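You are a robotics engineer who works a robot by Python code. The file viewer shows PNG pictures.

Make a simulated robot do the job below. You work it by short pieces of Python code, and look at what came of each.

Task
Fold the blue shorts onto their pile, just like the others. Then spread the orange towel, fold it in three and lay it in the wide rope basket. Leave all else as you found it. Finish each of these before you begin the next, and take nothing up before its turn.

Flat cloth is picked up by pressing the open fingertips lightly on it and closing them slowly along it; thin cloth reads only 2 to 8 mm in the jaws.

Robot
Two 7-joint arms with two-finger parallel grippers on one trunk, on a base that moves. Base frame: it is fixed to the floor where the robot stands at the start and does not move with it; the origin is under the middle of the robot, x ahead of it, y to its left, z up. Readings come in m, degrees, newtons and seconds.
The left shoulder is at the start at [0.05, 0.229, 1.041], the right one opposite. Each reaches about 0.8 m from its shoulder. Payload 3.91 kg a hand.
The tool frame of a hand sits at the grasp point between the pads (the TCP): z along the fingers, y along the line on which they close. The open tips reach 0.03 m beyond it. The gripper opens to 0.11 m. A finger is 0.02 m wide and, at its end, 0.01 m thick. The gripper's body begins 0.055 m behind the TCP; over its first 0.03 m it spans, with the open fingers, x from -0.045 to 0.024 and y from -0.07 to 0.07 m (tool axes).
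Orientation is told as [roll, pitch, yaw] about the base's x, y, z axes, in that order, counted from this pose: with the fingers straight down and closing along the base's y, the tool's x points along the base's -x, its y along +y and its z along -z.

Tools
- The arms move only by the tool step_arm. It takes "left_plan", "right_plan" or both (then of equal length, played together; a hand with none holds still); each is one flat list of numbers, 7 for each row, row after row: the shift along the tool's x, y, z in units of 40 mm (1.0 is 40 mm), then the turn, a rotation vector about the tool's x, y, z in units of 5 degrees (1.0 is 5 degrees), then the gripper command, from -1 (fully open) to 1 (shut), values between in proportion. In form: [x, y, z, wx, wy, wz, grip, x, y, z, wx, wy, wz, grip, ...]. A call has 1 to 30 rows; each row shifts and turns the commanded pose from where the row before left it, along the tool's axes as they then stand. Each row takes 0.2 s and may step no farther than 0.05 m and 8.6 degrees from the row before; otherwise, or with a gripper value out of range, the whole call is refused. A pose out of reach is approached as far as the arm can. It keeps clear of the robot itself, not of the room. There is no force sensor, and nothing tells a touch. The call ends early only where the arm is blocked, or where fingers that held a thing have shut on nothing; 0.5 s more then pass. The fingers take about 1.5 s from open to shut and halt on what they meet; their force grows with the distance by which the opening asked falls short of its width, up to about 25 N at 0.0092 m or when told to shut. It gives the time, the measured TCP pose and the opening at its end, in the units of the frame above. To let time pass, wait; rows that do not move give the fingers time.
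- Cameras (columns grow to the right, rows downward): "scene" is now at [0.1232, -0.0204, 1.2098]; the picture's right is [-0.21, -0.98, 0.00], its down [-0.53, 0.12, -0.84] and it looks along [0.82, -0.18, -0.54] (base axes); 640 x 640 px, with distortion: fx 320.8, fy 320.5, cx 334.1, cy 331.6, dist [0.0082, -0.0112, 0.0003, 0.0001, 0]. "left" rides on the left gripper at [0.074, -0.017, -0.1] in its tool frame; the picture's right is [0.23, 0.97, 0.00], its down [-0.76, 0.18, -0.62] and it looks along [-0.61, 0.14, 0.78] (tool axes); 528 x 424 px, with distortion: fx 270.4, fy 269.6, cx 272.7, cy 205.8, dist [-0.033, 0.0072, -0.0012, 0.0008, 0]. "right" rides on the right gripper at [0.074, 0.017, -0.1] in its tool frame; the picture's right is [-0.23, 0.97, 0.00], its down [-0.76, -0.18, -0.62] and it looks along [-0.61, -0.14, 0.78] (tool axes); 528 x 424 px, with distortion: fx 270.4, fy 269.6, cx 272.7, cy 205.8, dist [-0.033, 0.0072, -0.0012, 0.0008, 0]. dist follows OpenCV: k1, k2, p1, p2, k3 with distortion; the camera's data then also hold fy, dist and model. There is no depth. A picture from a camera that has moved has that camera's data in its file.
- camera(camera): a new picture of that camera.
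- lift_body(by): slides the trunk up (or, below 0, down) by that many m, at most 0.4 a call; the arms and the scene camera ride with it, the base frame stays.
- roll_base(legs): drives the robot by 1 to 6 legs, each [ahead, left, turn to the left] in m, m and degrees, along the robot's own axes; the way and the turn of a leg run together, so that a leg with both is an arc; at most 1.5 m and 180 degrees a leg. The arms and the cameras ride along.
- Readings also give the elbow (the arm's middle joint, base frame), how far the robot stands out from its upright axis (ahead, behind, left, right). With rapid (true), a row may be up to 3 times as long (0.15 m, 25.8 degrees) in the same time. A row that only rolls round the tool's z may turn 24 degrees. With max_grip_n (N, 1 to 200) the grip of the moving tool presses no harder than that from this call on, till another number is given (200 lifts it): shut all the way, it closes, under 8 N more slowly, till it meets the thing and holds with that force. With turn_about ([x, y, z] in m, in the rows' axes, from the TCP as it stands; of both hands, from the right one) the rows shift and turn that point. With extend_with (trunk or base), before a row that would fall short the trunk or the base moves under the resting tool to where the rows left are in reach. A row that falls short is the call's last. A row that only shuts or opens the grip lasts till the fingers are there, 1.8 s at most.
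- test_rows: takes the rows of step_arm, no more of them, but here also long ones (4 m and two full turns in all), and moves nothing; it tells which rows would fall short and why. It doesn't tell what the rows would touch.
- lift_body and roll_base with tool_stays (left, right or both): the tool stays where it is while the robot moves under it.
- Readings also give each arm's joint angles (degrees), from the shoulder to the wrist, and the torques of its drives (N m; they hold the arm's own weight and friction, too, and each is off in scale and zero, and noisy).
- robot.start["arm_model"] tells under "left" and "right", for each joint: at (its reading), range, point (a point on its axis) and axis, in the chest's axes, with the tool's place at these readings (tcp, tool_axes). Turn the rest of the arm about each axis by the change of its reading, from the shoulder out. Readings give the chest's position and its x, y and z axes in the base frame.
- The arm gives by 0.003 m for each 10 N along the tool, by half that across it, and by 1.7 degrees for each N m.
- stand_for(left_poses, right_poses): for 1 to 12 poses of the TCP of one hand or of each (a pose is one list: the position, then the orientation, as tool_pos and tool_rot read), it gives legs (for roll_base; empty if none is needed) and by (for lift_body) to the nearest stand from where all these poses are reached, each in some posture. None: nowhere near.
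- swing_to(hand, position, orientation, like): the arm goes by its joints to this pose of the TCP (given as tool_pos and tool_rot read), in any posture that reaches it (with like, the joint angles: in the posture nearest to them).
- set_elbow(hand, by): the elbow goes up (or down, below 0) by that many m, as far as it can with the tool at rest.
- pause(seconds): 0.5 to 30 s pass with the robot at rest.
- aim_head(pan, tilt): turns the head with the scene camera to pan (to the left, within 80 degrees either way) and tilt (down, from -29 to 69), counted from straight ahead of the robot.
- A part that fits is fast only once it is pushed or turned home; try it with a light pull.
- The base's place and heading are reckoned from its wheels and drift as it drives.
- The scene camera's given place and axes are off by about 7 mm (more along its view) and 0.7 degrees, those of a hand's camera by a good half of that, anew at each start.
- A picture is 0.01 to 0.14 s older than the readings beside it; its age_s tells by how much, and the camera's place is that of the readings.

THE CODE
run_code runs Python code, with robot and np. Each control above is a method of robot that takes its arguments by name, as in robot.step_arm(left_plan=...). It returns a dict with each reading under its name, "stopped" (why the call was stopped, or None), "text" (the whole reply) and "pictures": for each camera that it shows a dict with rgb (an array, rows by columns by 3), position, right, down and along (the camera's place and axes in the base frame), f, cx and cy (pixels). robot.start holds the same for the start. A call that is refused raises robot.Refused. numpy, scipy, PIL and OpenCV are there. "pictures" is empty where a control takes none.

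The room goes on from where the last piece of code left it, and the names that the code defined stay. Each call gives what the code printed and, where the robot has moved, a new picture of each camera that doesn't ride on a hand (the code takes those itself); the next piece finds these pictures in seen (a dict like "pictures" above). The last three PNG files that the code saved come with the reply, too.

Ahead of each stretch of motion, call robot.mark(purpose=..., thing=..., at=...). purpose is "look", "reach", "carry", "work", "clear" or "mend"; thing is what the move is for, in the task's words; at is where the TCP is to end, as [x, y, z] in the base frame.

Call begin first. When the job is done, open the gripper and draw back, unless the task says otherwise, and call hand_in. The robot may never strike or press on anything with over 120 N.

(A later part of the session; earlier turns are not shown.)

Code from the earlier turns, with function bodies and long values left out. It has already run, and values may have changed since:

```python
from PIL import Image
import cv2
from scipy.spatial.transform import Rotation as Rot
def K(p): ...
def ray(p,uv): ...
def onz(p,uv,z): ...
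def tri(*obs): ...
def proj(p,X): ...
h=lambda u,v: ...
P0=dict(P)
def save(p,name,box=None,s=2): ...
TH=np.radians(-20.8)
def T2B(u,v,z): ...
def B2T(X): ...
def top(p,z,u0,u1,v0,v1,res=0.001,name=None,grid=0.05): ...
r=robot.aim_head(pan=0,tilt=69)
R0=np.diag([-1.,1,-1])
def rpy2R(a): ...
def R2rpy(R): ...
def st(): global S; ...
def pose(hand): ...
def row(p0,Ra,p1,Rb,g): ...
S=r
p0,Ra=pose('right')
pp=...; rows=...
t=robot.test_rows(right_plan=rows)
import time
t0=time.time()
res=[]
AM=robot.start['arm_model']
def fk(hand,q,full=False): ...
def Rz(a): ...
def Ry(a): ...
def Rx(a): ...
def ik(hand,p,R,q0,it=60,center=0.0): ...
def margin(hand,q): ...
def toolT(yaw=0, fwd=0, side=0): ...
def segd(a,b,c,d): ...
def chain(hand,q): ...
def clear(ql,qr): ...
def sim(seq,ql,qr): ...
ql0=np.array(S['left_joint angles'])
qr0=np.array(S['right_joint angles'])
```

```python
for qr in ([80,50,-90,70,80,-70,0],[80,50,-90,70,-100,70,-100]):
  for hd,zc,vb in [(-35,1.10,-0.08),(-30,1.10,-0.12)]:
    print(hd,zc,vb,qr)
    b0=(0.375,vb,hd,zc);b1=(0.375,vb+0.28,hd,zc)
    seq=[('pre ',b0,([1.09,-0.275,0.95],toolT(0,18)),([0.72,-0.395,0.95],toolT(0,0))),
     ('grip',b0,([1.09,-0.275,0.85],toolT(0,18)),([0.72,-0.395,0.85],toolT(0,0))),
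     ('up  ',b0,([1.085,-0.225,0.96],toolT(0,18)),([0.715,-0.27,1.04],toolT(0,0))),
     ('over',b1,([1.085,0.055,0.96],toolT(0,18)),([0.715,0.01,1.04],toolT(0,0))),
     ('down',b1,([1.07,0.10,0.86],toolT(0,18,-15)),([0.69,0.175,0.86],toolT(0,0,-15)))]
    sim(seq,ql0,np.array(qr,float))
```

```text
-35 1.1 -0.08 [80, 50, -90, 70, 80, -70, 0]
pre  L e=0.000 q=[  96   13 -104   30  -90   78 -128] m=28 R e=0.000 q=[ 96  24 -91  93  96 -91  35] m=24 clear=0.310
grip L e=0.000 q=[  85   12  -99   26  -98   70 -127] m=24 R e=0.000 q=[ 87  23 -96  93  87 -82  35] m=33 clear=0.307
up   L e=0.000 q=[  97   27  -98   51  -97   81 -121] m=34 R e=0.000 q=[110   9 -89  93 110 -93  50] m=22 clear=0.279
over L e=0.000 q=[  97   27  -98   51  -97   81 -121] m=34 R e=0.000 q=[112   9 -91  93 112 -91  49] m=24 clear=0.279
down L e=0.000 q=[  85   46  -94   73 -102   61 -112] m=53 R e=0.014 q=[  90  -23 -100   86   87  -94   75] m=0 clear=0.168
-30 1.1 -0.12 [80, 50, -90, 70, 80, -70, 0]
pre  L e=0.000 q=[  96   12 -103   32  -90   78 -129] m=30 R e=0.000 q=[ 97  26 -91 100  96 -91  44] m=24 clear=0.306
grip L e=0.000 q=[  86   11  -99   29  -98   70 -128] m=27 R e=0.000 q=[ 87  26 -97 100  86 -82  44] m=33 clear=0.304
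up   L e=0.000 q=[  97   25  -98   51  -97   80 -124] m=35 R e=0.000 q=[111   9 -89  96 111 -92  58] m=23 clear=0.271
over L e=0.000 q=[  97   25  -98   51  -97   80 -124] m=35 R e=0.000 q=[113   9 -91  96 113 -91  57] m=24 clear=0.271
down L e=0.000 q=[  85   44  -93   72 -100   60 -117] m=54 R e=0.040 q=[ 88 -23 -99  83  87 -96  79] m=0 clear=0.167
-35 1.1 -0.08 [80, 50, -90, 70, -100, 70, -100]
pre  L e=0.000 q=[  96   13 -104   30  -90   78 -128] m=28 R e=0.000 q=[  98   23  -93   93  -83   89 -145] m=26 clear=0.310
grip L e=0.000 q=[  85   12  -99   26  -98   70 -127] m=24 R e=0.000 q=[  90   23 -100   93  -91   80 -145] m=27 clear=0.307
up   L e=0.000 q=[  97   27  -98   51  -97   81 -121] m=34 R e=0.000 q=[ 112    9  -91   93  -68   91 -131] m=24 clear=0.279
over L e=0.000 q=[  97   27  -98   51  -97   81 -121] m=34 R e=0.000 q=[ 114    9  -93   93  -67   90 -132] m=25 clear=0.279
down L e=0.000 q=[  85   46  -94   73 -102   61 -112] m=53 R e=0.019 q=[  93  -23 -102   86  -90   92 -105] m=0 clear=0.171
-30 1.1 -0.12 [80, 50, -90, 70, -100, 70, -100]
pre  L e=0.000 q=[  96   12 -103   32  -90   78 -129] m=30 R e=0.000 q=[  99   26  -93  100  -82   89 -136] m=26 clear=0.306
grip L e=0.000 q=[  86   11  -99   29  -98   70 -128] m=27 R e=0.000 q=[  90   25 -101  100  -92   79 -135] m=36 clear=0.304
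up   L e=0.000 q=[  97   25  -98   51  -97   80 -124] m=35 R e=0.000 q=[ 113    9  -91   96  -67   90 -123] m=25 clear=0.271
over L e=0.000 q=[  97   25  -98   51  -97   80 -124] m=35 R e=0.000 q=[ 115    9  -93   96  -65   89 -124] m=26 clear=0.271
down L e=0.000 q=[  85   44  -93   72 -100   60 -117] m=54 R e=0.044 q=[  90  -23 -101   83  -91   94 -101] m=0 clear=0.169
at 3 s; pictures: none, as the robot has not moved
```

```python
def baseT():
    x,y,hd=S['robot x, y, heading'];b=B2T([x,y,0]);return np.array([b[0],b[1],hd-np.degrees(TH)])
def leg_to(u,v,hd,frm=None):
    b=baseT() if frm is None else np.array(frm,float)
    d=(Rz(-b[2])@np.array([u-b[0],v-b[1],0]))[:2];a=np.radians(hd-b[2])
    if abs(a)>1e-4:
        Vm=np.array([[np.sin(a),-(1-np.cos(a))],[1-np.cos(a),np.sin(a)]])/a;d=np.linalg.solve(Vm,d)
    return [float(d[0]),float(d[1]),float(np.degrees(a))]
def show():
    print('stopped:',S['stopped'],'| t',S['clock'],'| base',baseT(),'chest z',S['chest position'][2],'head',S['head pan, tilt'])
    for hd in ['left','right']:
        p,R=pose(hd);print(hd,B2T(p),'rpyT',np.round(R2rpy(Rz(-np.degrees(TH))@R),1),'w',S[hd+'_grip_width'],'q',S[hd+'_joint angles'],'tq',S[hd+'_joint torques'])
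def cam(c): return robot.camera(camera=c)['pictures'][c]
robot.mark(purpose='reach',thing='blue shorts',at=list(T2B(0.72,-0.395,1.0)))
S=robot.aim_head(pan=25,tilt=35)
S=robot.lift_body(by=0.06)
S=robot.roll_base(legs=[leg_to(0.32,-0.02,0)])
show()
P3=cam('scene');P3l=cam('left');P3r=cam('right')
save(P3,'a.png');save(P3l,'b.png');save(P3r,'c.png')
```

```text
stopped: None | t 8.1 | base [ 0.3109 -0.0164  1.1   ] chest z 1.1016 head [25.1, 35.0]
left [ 0.7848 -0.0878  1.0995] rpyT [0.1 0.3 0.9] w 0.1101 q [117.4, -6.1, -96.3, 56.2, -62.0, 97.9, -117.5] tq [14.38, 4.79, 3.37, -1.54, 0.0, 0.05, -0.01]
right [ 0.6527 -0.4803  1.0677] rpyT [0.2 0.3 1.2] w 0.1101 q [13.7, 112.0, -2.1, 104.6, 114.2, -96.3, 12.6] tq [5.07, 10.64, 5.95, -2.24, 0.02, -0.01, -0.02]
at 8 s; pictures: scene, a.png, b.png, c.png
```

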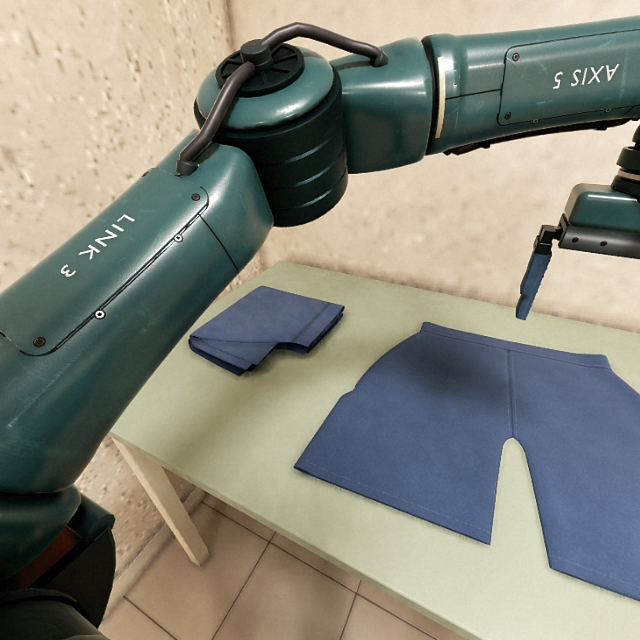

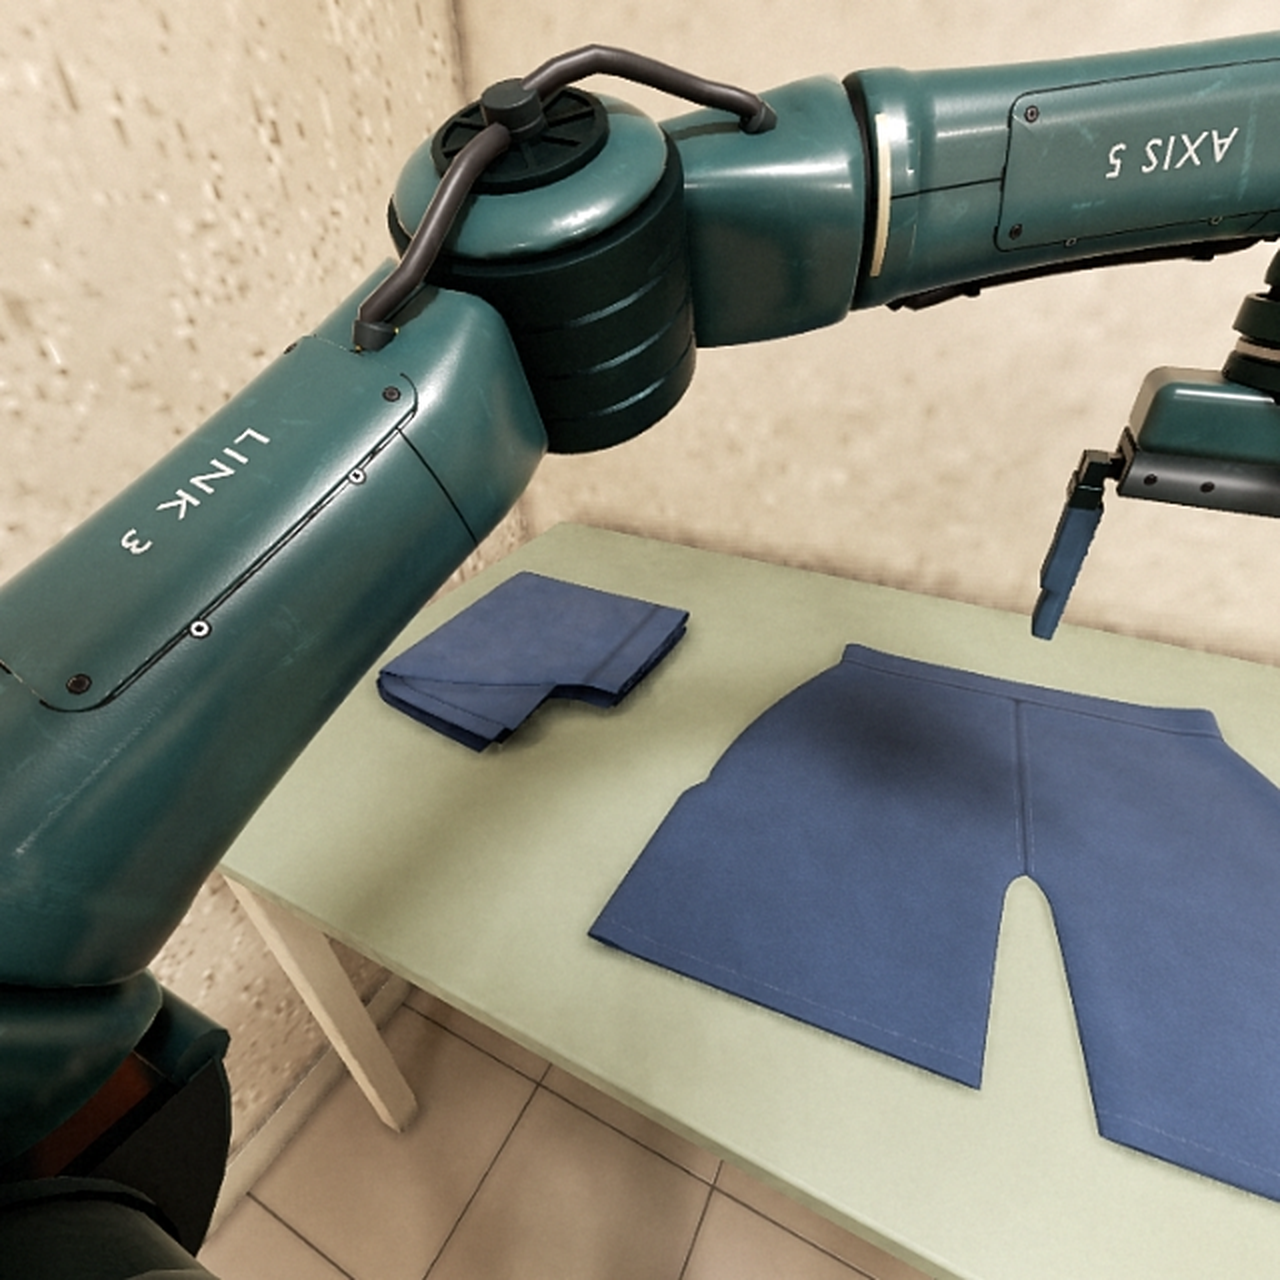

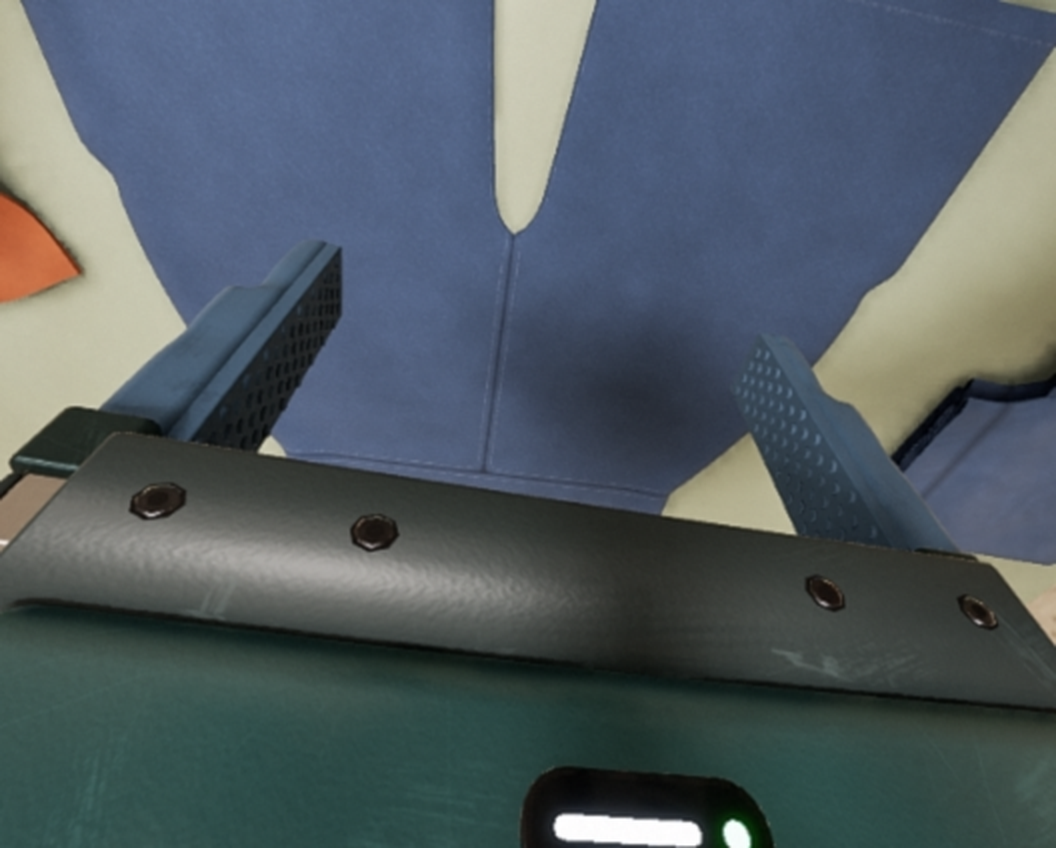

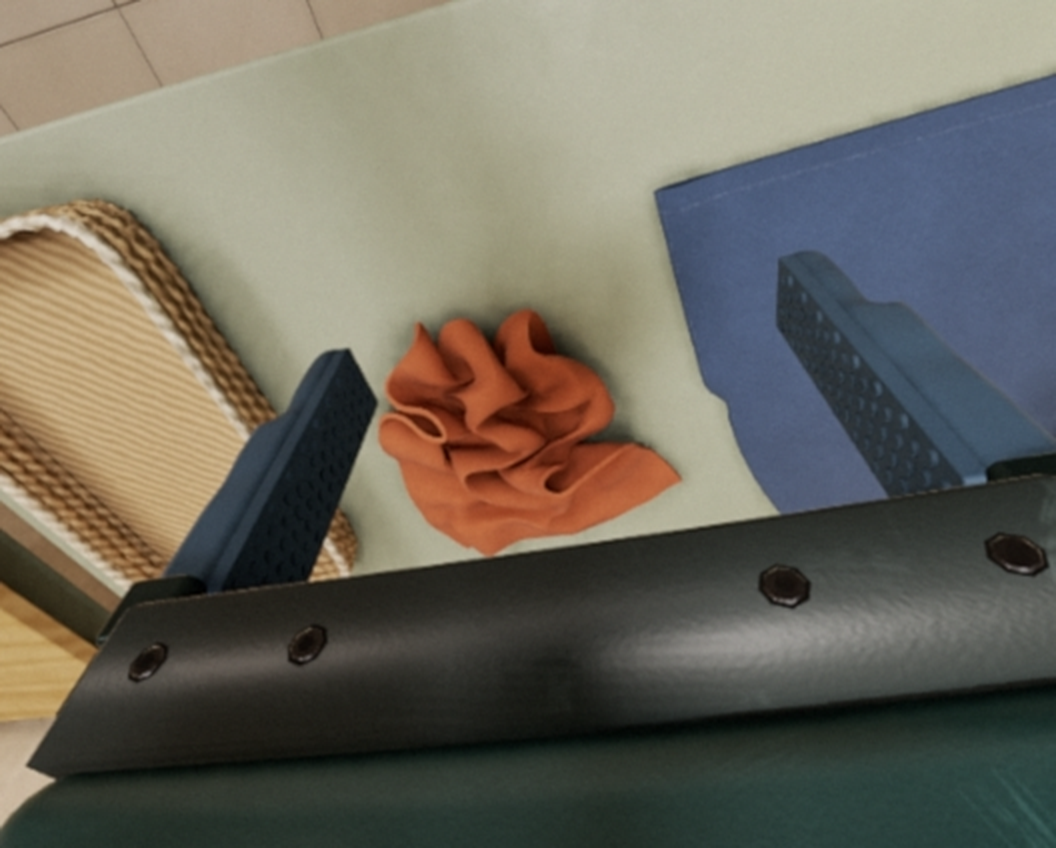

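```python
save(P3,'a.png',(180,275,355,385),8)
def T(x): return (B2T(x[0]),x[1])
print('crotch',T(tri((P3,h(1026,876)),(P3l,h(514,234)))),T(tri((P3,h(1026,876)),(P0['scene'],h(853,620)))),T(tri((P3l,h(514,234)),(P0['scene'],h(853,620)))))
print('seamtop',T(tri((P3,h(1018,702)),(P3l,h(486,471)))))
print('hemL',T(tri((P3,h(588,935)),(P0['scene'],h(582,690)))),T(tri((P3,h(588,935)),(P0['left'],h(528,435)))))
print('hemLi',T(tri((P3,h(981,1088)),(P0['scene'],h(848,706)))))
print('hemRi',T(tri((P3,h(1100,1134)),(P0['scene'],h(917,709)))))
print('hemR',T(tri((P3r,h(655,191)),(P0['right'],h(373,454)))),T(tri((P3r,h(655,191)),(P0['scene'],h(1207,720)))))
print('towel tip',T(tri((P3r,h(682,480)),(P3l,h(82,271)))))
print('backL',T(tri((P3,h(562,523)),(P0['scene'],h(443,483)))))
print('pile far-left',T(tri((P3,h(524,572)),(P0['scene'],h(431,510)))))
print('pile far-right',T(tri((P3,h(689,611)),(P0['scene'],h(582,519)))))
print('pile near-left',T(tri((P3,h(380,672)),(P0['scene'],h(335,581)))))
print('pile hem low',T(tri((P3,h(479,752)),(P0['scene'],h(449,621)))))
top(P3,0.82,0.5,1.35,-0.5,0.75,0.001,'b.png');
top(P3,0.85,0.7,1.15,0.2,0.65,0.0005,'c.png');
```

```text
crotch (array([ 0.8502, -0.0935,  0.8227]), [0.0003, 0.0003]) (array([ 0.8544, -0.0969,  0.8188]), [0.0024, 0.0024]) (array([ 0.8496, -0.0961,  0.8223]), [0.0024, 0.0024])
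seamtop (array([ 1.0636, -0.0735,  0.8452]), [0.0002, 0.0002])
hemL (array([0.6448, 0.1959, 0.8283]), [0.0026, 0.0026]) (array([0.66  , 0.2082, 0.7991]), [0.002, 0.002])
hemLi (array([ 0.6691, -0.076 ,  0.8187]), [0.002, 0.002])
hemRi (array([ 0.6733, -0.1433,  0.819 ]), [0.0029, 0.0029])
hemR (array([ 0.6925, -0.4181,  0.8137]), [0.0002, 0.0002]) (array([ 0.6889, -0.4195,  0.8253]), [0.0001, 0.0001])
towel tip (array([ 0.9628, -0.4144,  0.809 ]), [0.0002, 0.0002])
backL (array([1.2768, 0.6413, 0.8322]), [0.0035, 0.0035])
pile far-left (array([1.0556, 0.553 , 0.8597]), [0.0032, 0.0032])
pile far-right (array([1.073 , 0.3093, 0.851 ]), [0.0033, 0.0033])
pile near-left (array([0.8006, 0.5604, 0.8529]), [0.0017, 0.0017])
pile hem low (array([0.7651, 0.3966, 0.8284]), [0.0037, 0.0037])
at 8 s; pictures: a.png, b.png, c.png
```

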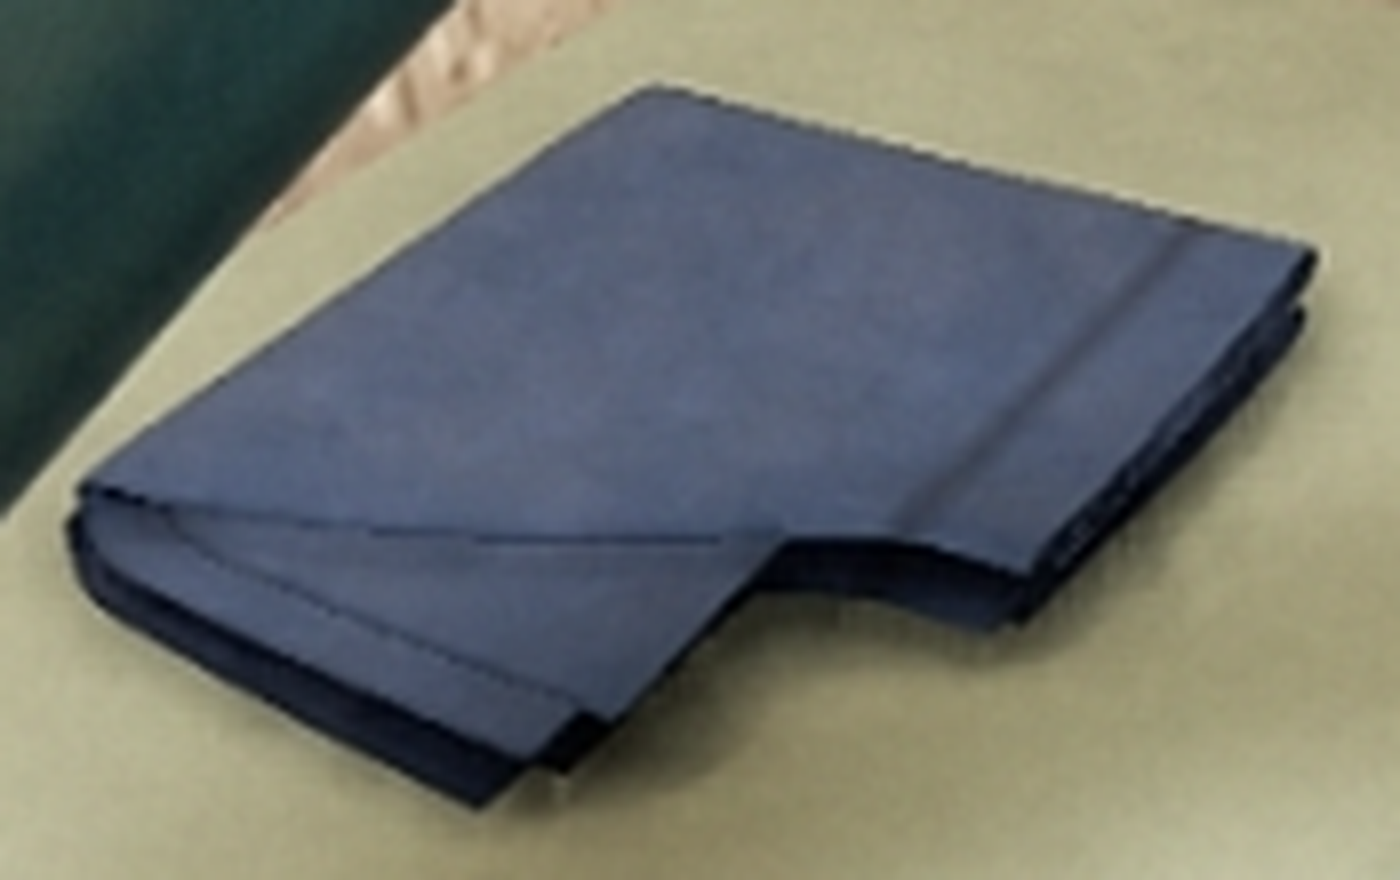

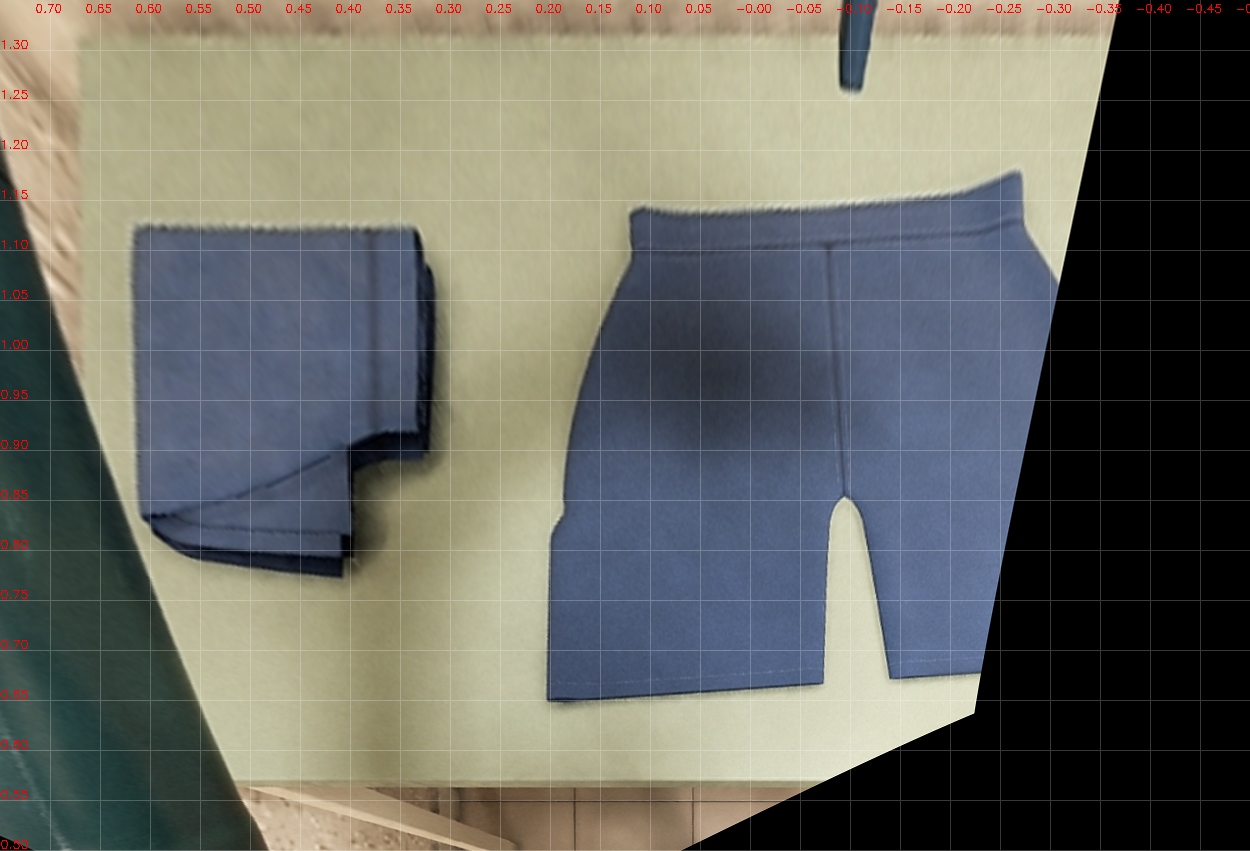

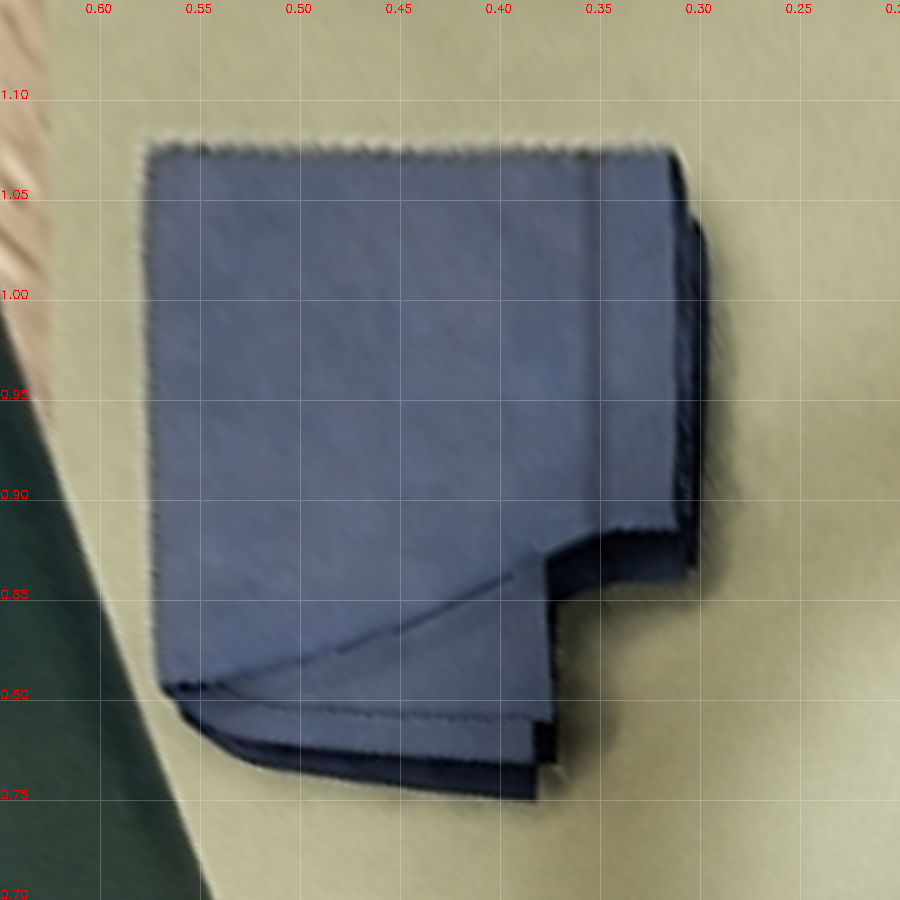

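```python
from scipy.spatial.transform import Slerp
from scipy.interpolate import PchipInterpolator,CubicSpline
MT=Rz(np.degrees(TH))   # table frame -> base frame
def G(w): return float(np.clip(1-2*w/0.11,-1,1))
grip={'left':-1.,'right':-1.}
def poseT(hand):
    p,R=pose(hand);return MT.T@p,MT.T@R
def samples(hand,wps,ns,start=None,smooth=True):
    # wps: list of (pos,R,grip) in the table frame; ns: rows per segment
    p0,Ra=poseT(hand) if start is None else start
    ps=[np.array(p0,float)];Rs=[Ra];gs=[grip[hand]]
    for p,R,g in wps:
        ps.append(ps[-1] if p is None else np.array(p,float));Rs.append(Rs[-1] if R is None else R);gs.append(gs[-1] if g is None else g)
    t=np.r_[0,np.cumsum(ns)];tt=np.arange(0,t[-1]+1)
    pp=PchipInterpolator(t,np.array(ps))(tt) if smooth else np.stack([np.interp(tt,t,np.array(ps)[:,i]) for i in range(3)],1)
    RR=Slerp(t,Rot.from_matrix(np.array(Rs)))(tt).as_matrix();gg=np.interp(tt,t,gs)
    return pp,RR,gg
def rows_of(pp,RR,gg):
    out=[]
    for i in range(1,len(pp)):
        out+=[float(x) for x in row(pp[i-1],RR[i-1],pp[i],RR[i],gg[i])]
    return out
cmd={}
def go(ns,L=None,R=None,test=False,smooth=True,fromcmd=False,**kw):
    global S
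    a={};ends={}
    for hand,w in (('left',L),('right',R)):
        if w is None: continue
        pp,RR,gg=samples(hand,w,ns,cmd.get(hand) if fromcmd else None,smooth)
        a[hand+'_plan']=rows_of(pp,RR,gg);ends[hand]=(pp[-1],RR[-1],gg[-1])
        rr=np.array(a[hand+'_plan']).reshape(-1,7)
        if test: print(hand,'max step',np.linalg.norm(rr[:,:3],axis=1).max()*0.04,np.linalg.norm(rr[:,3:6],axis=1).max()*5)
    t=robot.test_rows(**a)
    if test or 'short' in t['text']:
        print('TEST:',t['text'])
        if test or 'would fall short' in t['text']: return False
    S=robot.step_arm(**a,**kw)
    for hand,e in ends.items(): cmd[hand]=(e[0],e[1]);grip[hand]=float(e[2])
    if S['stopped']: print('STOPPED',S['stopped'])
    return True
robot.mark(purpose='reach',thing='blue shorts',at=list(T2B(1.09,-0.27,0.97)))
S=robot.roll_base(legs=[leg_to(0.372,-0.09,-42)])
S=robot.aim_head(pan=18,tilt=42)
show()
P4=cam('scene');save(P4,'a.png')
go([12],L=[([1.075,-0.265,0.96],toolT(3,14),G(0.06))],test=True)
qr=np.array(S['right_joint angles']);b=baseT();M=Rz(-b[2]);o=np.array([b[0],b[1],S['chest position'][2]])
qt,e=ik('right',M@(np.array([0.72,-0.40,0.97])-o),M@toolT(3),[96,24,-91,93,96,-91,35],center=0.3);print(qt,e)
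for s in np.linspace(0,1,6):
    pt,Rt=fk('right',qr+(qt-qr)*s);print(M.T@pt+o,(M.T@Rt)[:,2])
```

```text
stopped: None | t 11.5 | base [  0.3708  -0.0875 -43.2   ] chest z 1.1014 head [17.9, 41.9]
left [ 0.6607 -0.4721  1.0998] rpyT [  0.1   0.3 -43.3] w 0.1101 q [117.4, -6.0, -96.3, 56.2, -62.0, 97.9, -117.5] tq [14.24, 4.65, 3.34, -1.75, 0.04, 0.07, -0.08]
right [ 0.2925 -0.6614  1.0679] rpyT [  0.2   0.3 -43. ] w 0.1101 q [13.7, 112.0, -2.1, 104.6, 114.2, -96.3, 12.6] tq [5.13, 10.9, 6.01, -1.98, -0.01, -0.04, 0.0]
left max step 0.04031715497463467 4.027791491798428
TEST: every row is in reach
[100.3267  10.633  -93.1498  82.181  100.2168 -90.163   25.0846] 6.273084865192531e-05
[ 0.2949 -0.6581  1.0679] [-0.0017  0.0061 -1.    ]
[ 0.3293 -0.6642  0.9877] [ 0.2386  0.2114 -0.9479]
[ 0.4371 -0.6345  0.9362] [ 0.3234  0.3959 -0.8595]
[ 0.5647 -0.5653  0.9316] [ 0.2406  0.4805 -0.8434]
[ 0.6628 -0.4743  0.9515] [ 0.0876  0.3621 -0.928 ]
[ 0.72 -0.4   0.97] [ 0.0002 -0.     -1.    ]
at 12 s; pictures: scene, a.png
```

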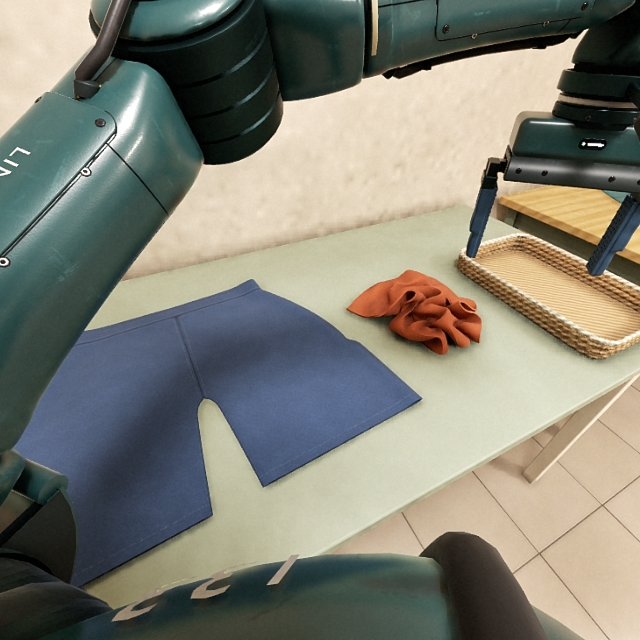

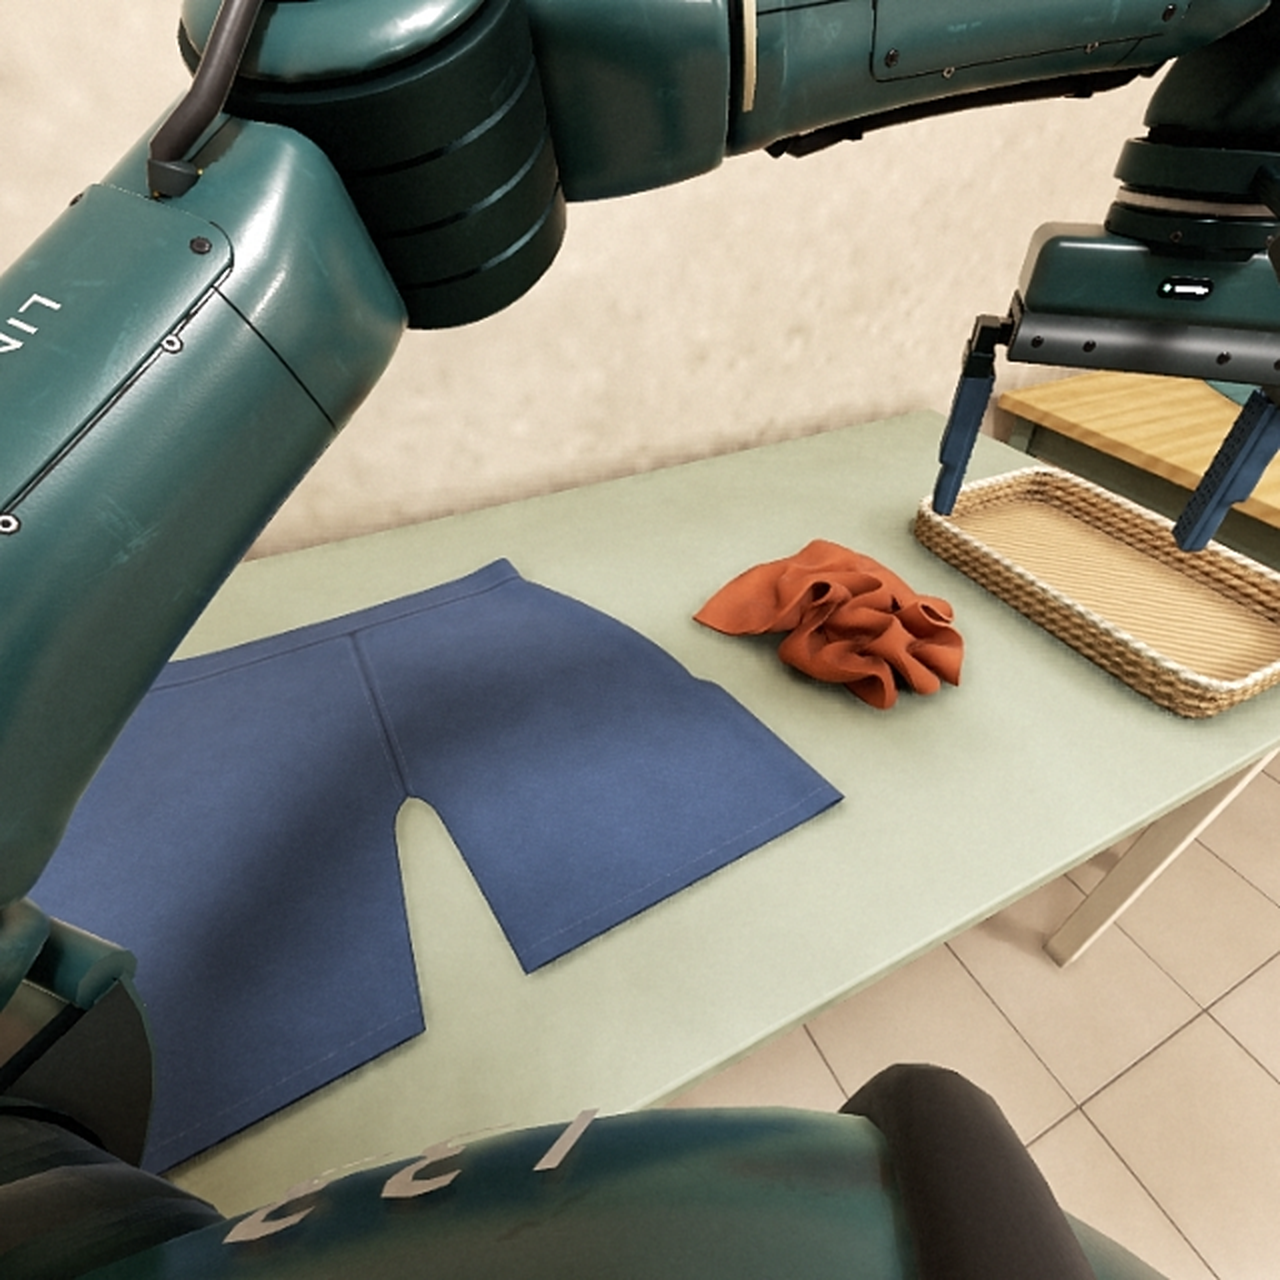

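```python
robot.mark(purpose='reach',thing='blue shorts',at=list(T2B(1.075,-0.265,0.96)))
go([12],L=[([1.075,-0.265,0.96],toolT(3,14),G(0.06))])
robot.mark(purpose='reach',thing='blue shorts',at=list(T2B(0.72,-0.40,0.97)))
S=robot.swing_to(hand='right',position=list(T2B(0.72,-0.40,0.97)),orientation=list(R2rpy(MT@toolT(3))),like=[float(x) for x in qt])
show()
P5=cam('scene');P5l=cam('left');P5r=cam('right')
save(P5l,'a.png');save(P5r,'b.png')
top(P4,0.82,0.55,1.25,-0.8,0.1,0.0008,'c.png');
```

```text
stopped: None | t 18.3 | base [  0.3708  -0.0875 -43.2   ] chest z 1.1008 head [17.9, 41.9]
left [ 1.0756 -0.2647  0.9614] rpyT [ -0.7 -14.1   3. ] w 0.0602 q [105.3, 34.7, -114.0, 54.3, -83.3, 78.4, -116.0] tq [16.51, -1.27, 3.69, -1.08, -0.22, -0.1, -0.05]
right [ 0.7203 -0.3995  0.9703] rpyT [0. 0. 3.] w 0.1101 q [99.0, 9.8, -91.3, 81.5, 98.8, -91.6, 25.5] tq [14.25, 0.45, 5.88, -0.74, -0.09, -0.09, 0.03]
at 18 s; pictures: scene, a.png, b.png, c.png
```

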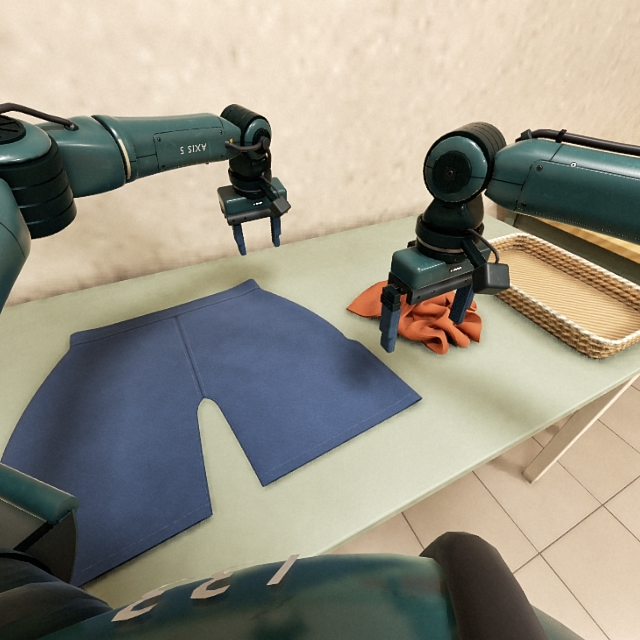

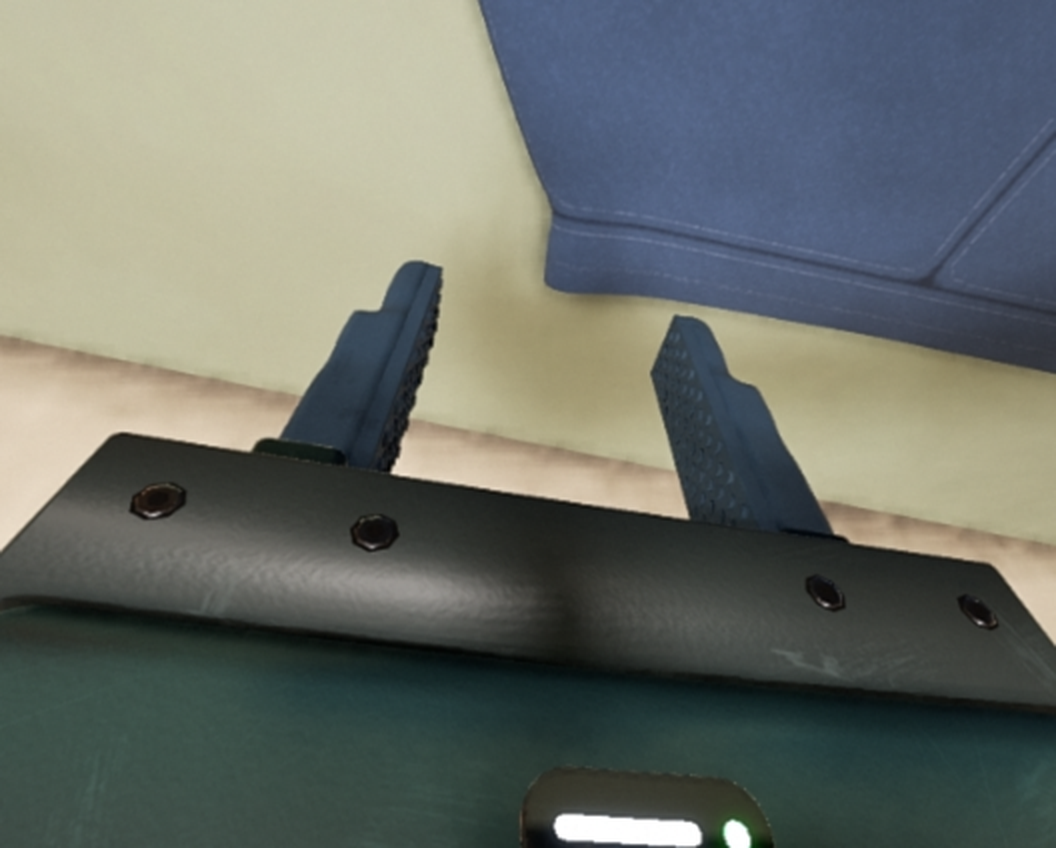

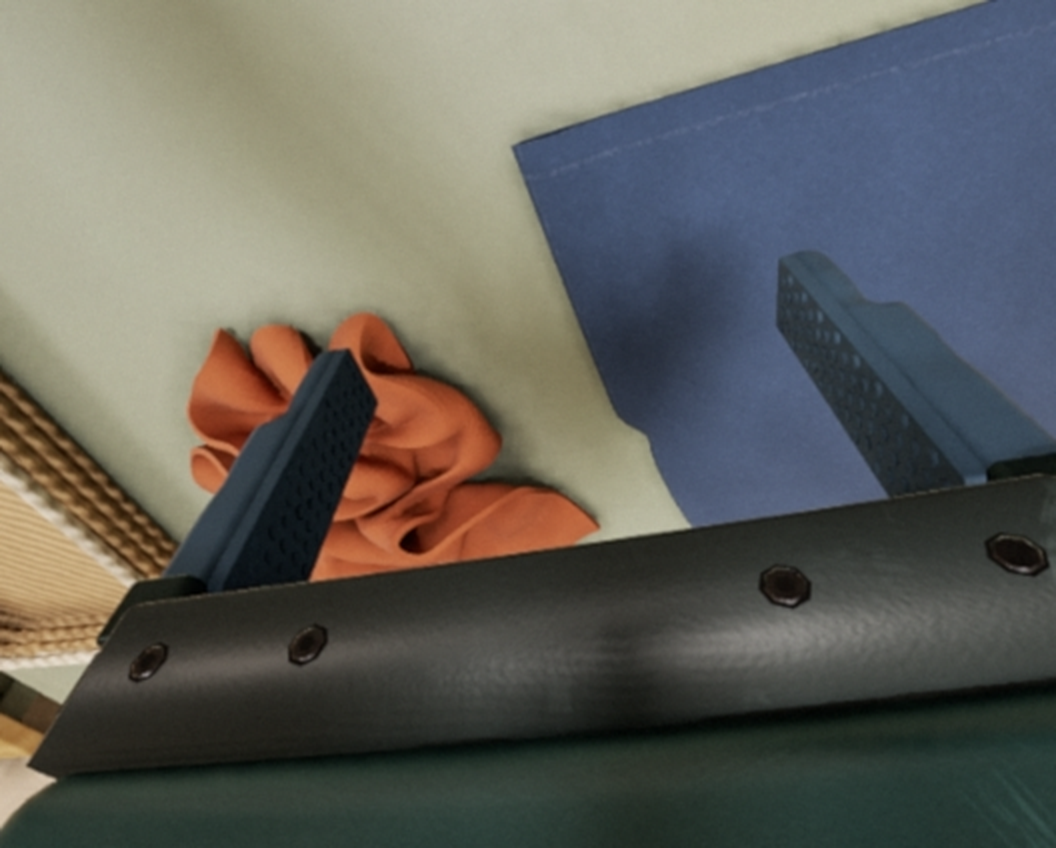

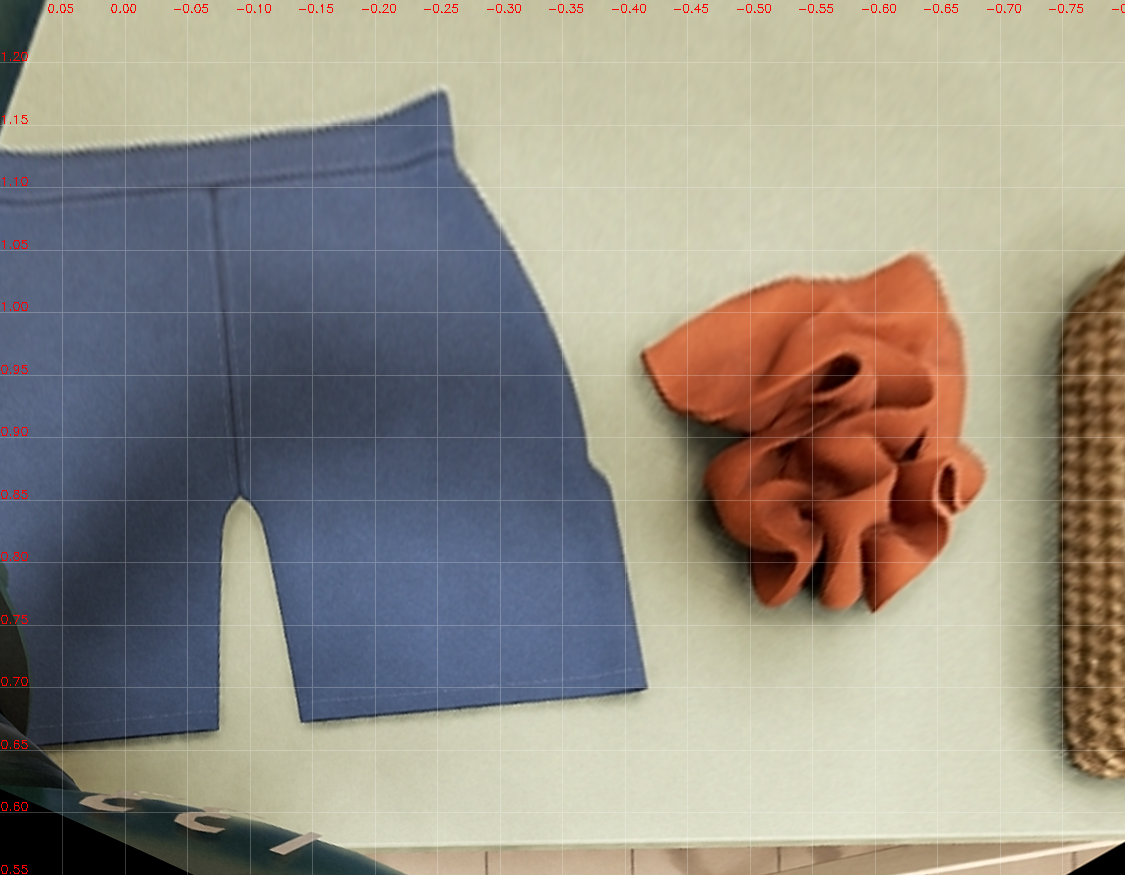

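```python
print('hemR',T(tri((P5r,h(513,146)),(P4,h(845,798)))),T(tri((P5r,h(513,146)),(P3r,h(655,191)))))
print('notch',T(tri((P5r,h(648,436)),(P4,h(699,678)))))
print('seamtop',T(tri((P5l,h(930,283)),(P4,h(352,634)))))
print('band',T(tri((P5l,h(553,212)),(P4,h(521,577)))))
print('waistc',T(tri((P5l,h(546,285)),(P4,h(504,558)))))
print('towel tip',T(tri((P5r,h(600,528)),(P4,h(694,618)))))
for hand,p in (('left',P5l),('right',P5r)):
    pt,R=pose(hand);w=S[hand+'_grip_width']
    pts=[pt+R@np.array([sx*0.01,sy*w/2,0.03]) for sy in (-1,1) for sx in (1,-1)]
    print(hand,proj(p,pts)*2+.5, '| in scene',proj(P5,pts))
save(P5,'a.png',(200,180,320,300),8)
save(P5,'b.png',(360,250,500,370),8)
```

```text
hemR (array([ 0.6939, -0.4101,  0.8305]), [0.0016, 0.0016]) (array([ 0.7049, -0.4136,  0.7783]), [0.0011, 0.0011])
notch (array([ 0.8587, -0.3649,  0.838 ]), [0.0017, 0.0017])
seamtop (array([ 1.0959, -0.0716,  0.8191]), [0.0021, 0.0021])
band (array([ 1.1089, -0.2609,  0.8309]), [0.0007, 0.0007])
waistc (array([ 1.1433, -0.2527,  0.8383]), [0.0024, 0.0024])
towel tip (array([ 0.9416, -0.402 ,  0.8361]), [0.0042, 0.0042])
left [[441.0612 277.3882]
 [432.9989 342.4012]
 [661.687  324.4625]
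 [637.4515 382.5027]] | in scene [[273.6437 252.6691]
 [270.1382 246.6646]
 [245.4541 259.7775]
 [242.2416 253.4827]]
right [[346.7502 338.4491]
 [376.4755 394.5068]
 [754.0054 252.1321]
 [753.6523 321.157 ]] | in scene [[451.9449 331.906 ]
 [442.4433 324.0913]
 [390.3749 357.8187]
 [381.8727 348.561 ]]
at 18 s; pictures: a.png, b.png
```

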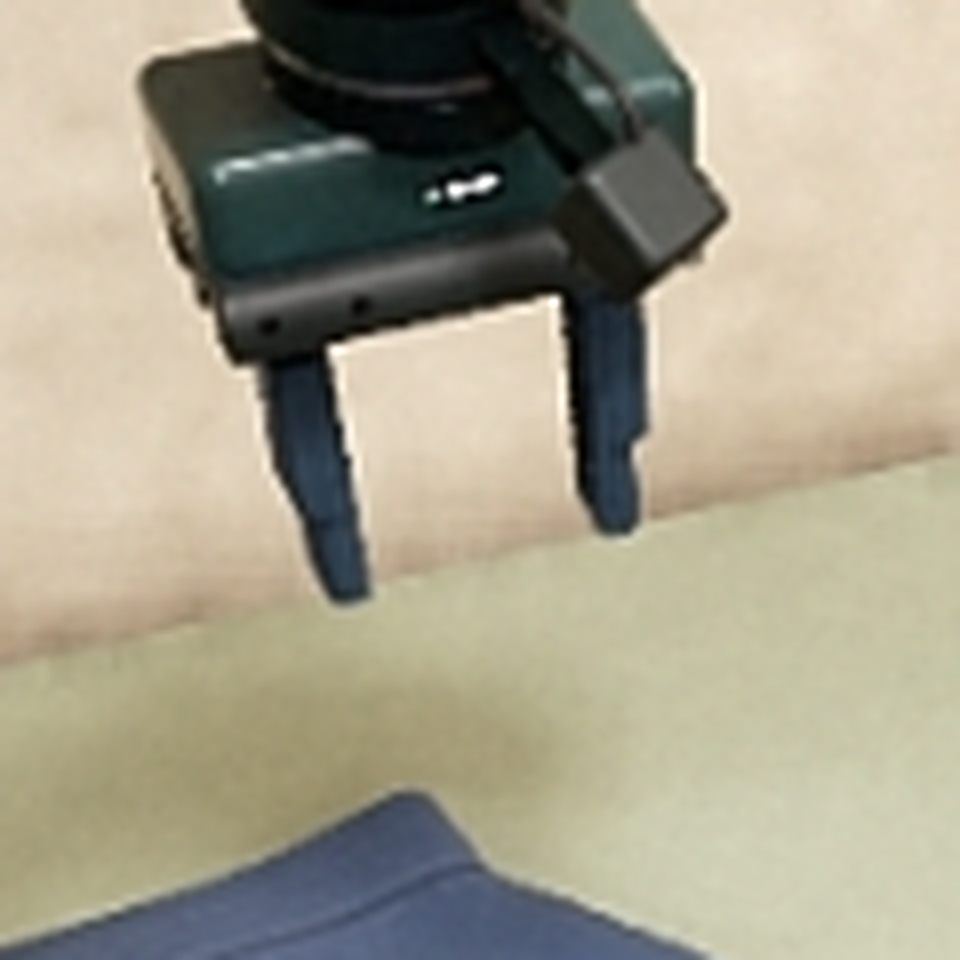

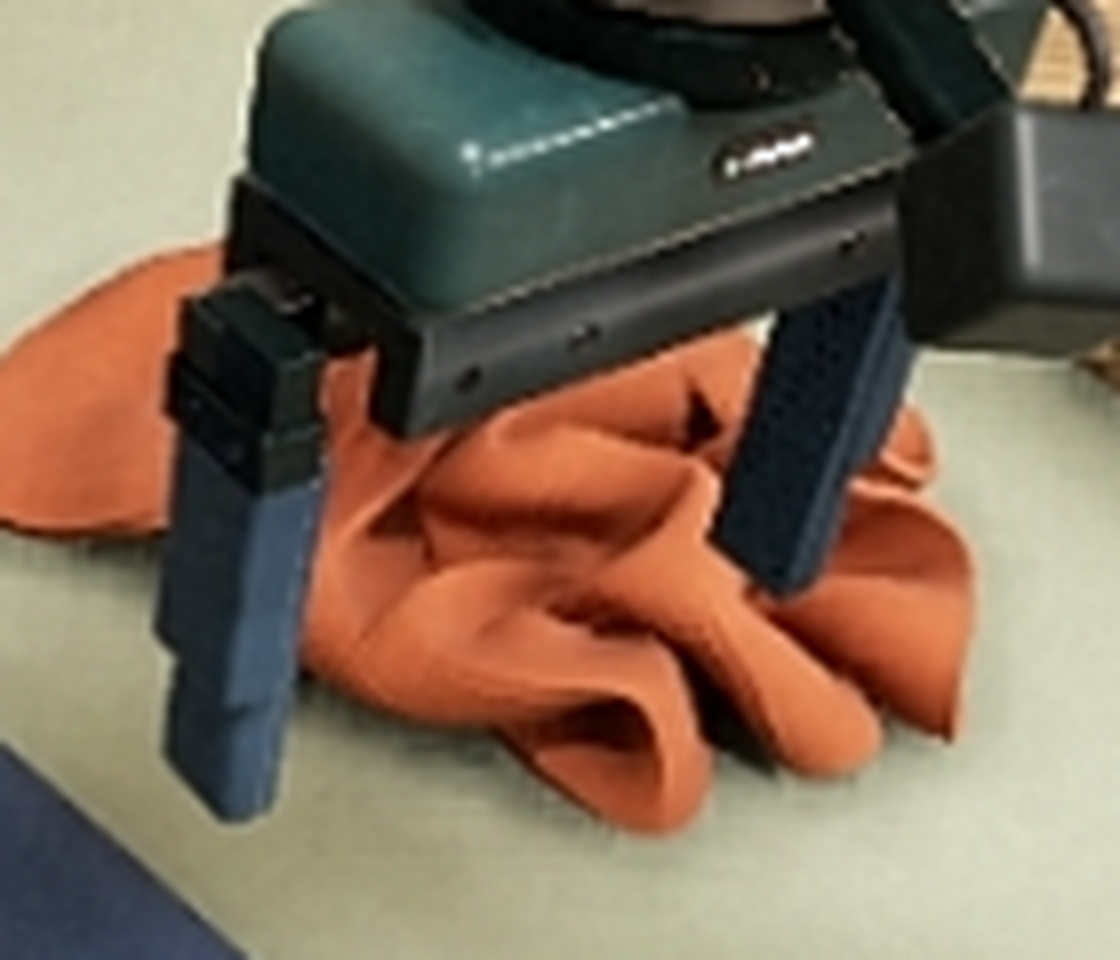

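```python
def overlay(p,SS,hand,box,s,name):
    pt=np.array(SS[hand+'_tool_pos']);R=rpy2R(SS[hand+'_tool_rot']);w=SS[hand+'_grip_width']
    im=np.array(Image.fromarray(p['rgb']).crop(box).resize(((box[2]-box[0])*s,(box[3]-box[1])*s),Image.LANCZOS))
    def bx(x0,x1,y0,y1,z0,z1,col):
        c=np.array([[x,y,z] for x in (x0,x1) for y in (y0,y1) for z in (z0,z1)])
        uv=(proj(p,pt+c@R.T)-box[:2]+.5)*s-.5
        for i in range(8):
            for j in range(i):
                if bin(i^j).count('1')==1: cv2.line(im,tuple(int(k) for k in uv[i]),tuple(int(k) for k in uv[j]),col,1,cv2.LINE_AA)
    bx(-.01,.01,w/2,w/2+.01,-.055,.03,(255,255,0));bx(-.01,.01,-w/2-.01,-w/2,-.055,.03,(255,255,0));bx(-.024,.024,-.07,.07,-.085,-.055,(255,0,0))
    Image.fromarray(im).save(name)
overlay(P0['scene'],robot.start,'left',(235,175,405,330),6,'a.png')
overlay(P5,S,'right',(360,235,500,370),7,'b.png')
overlay(P5r,S,'right',(0,60,528,424),2,'c.png')
```

```text
at 18 s; pictures: a.png, b.png, c.png
```

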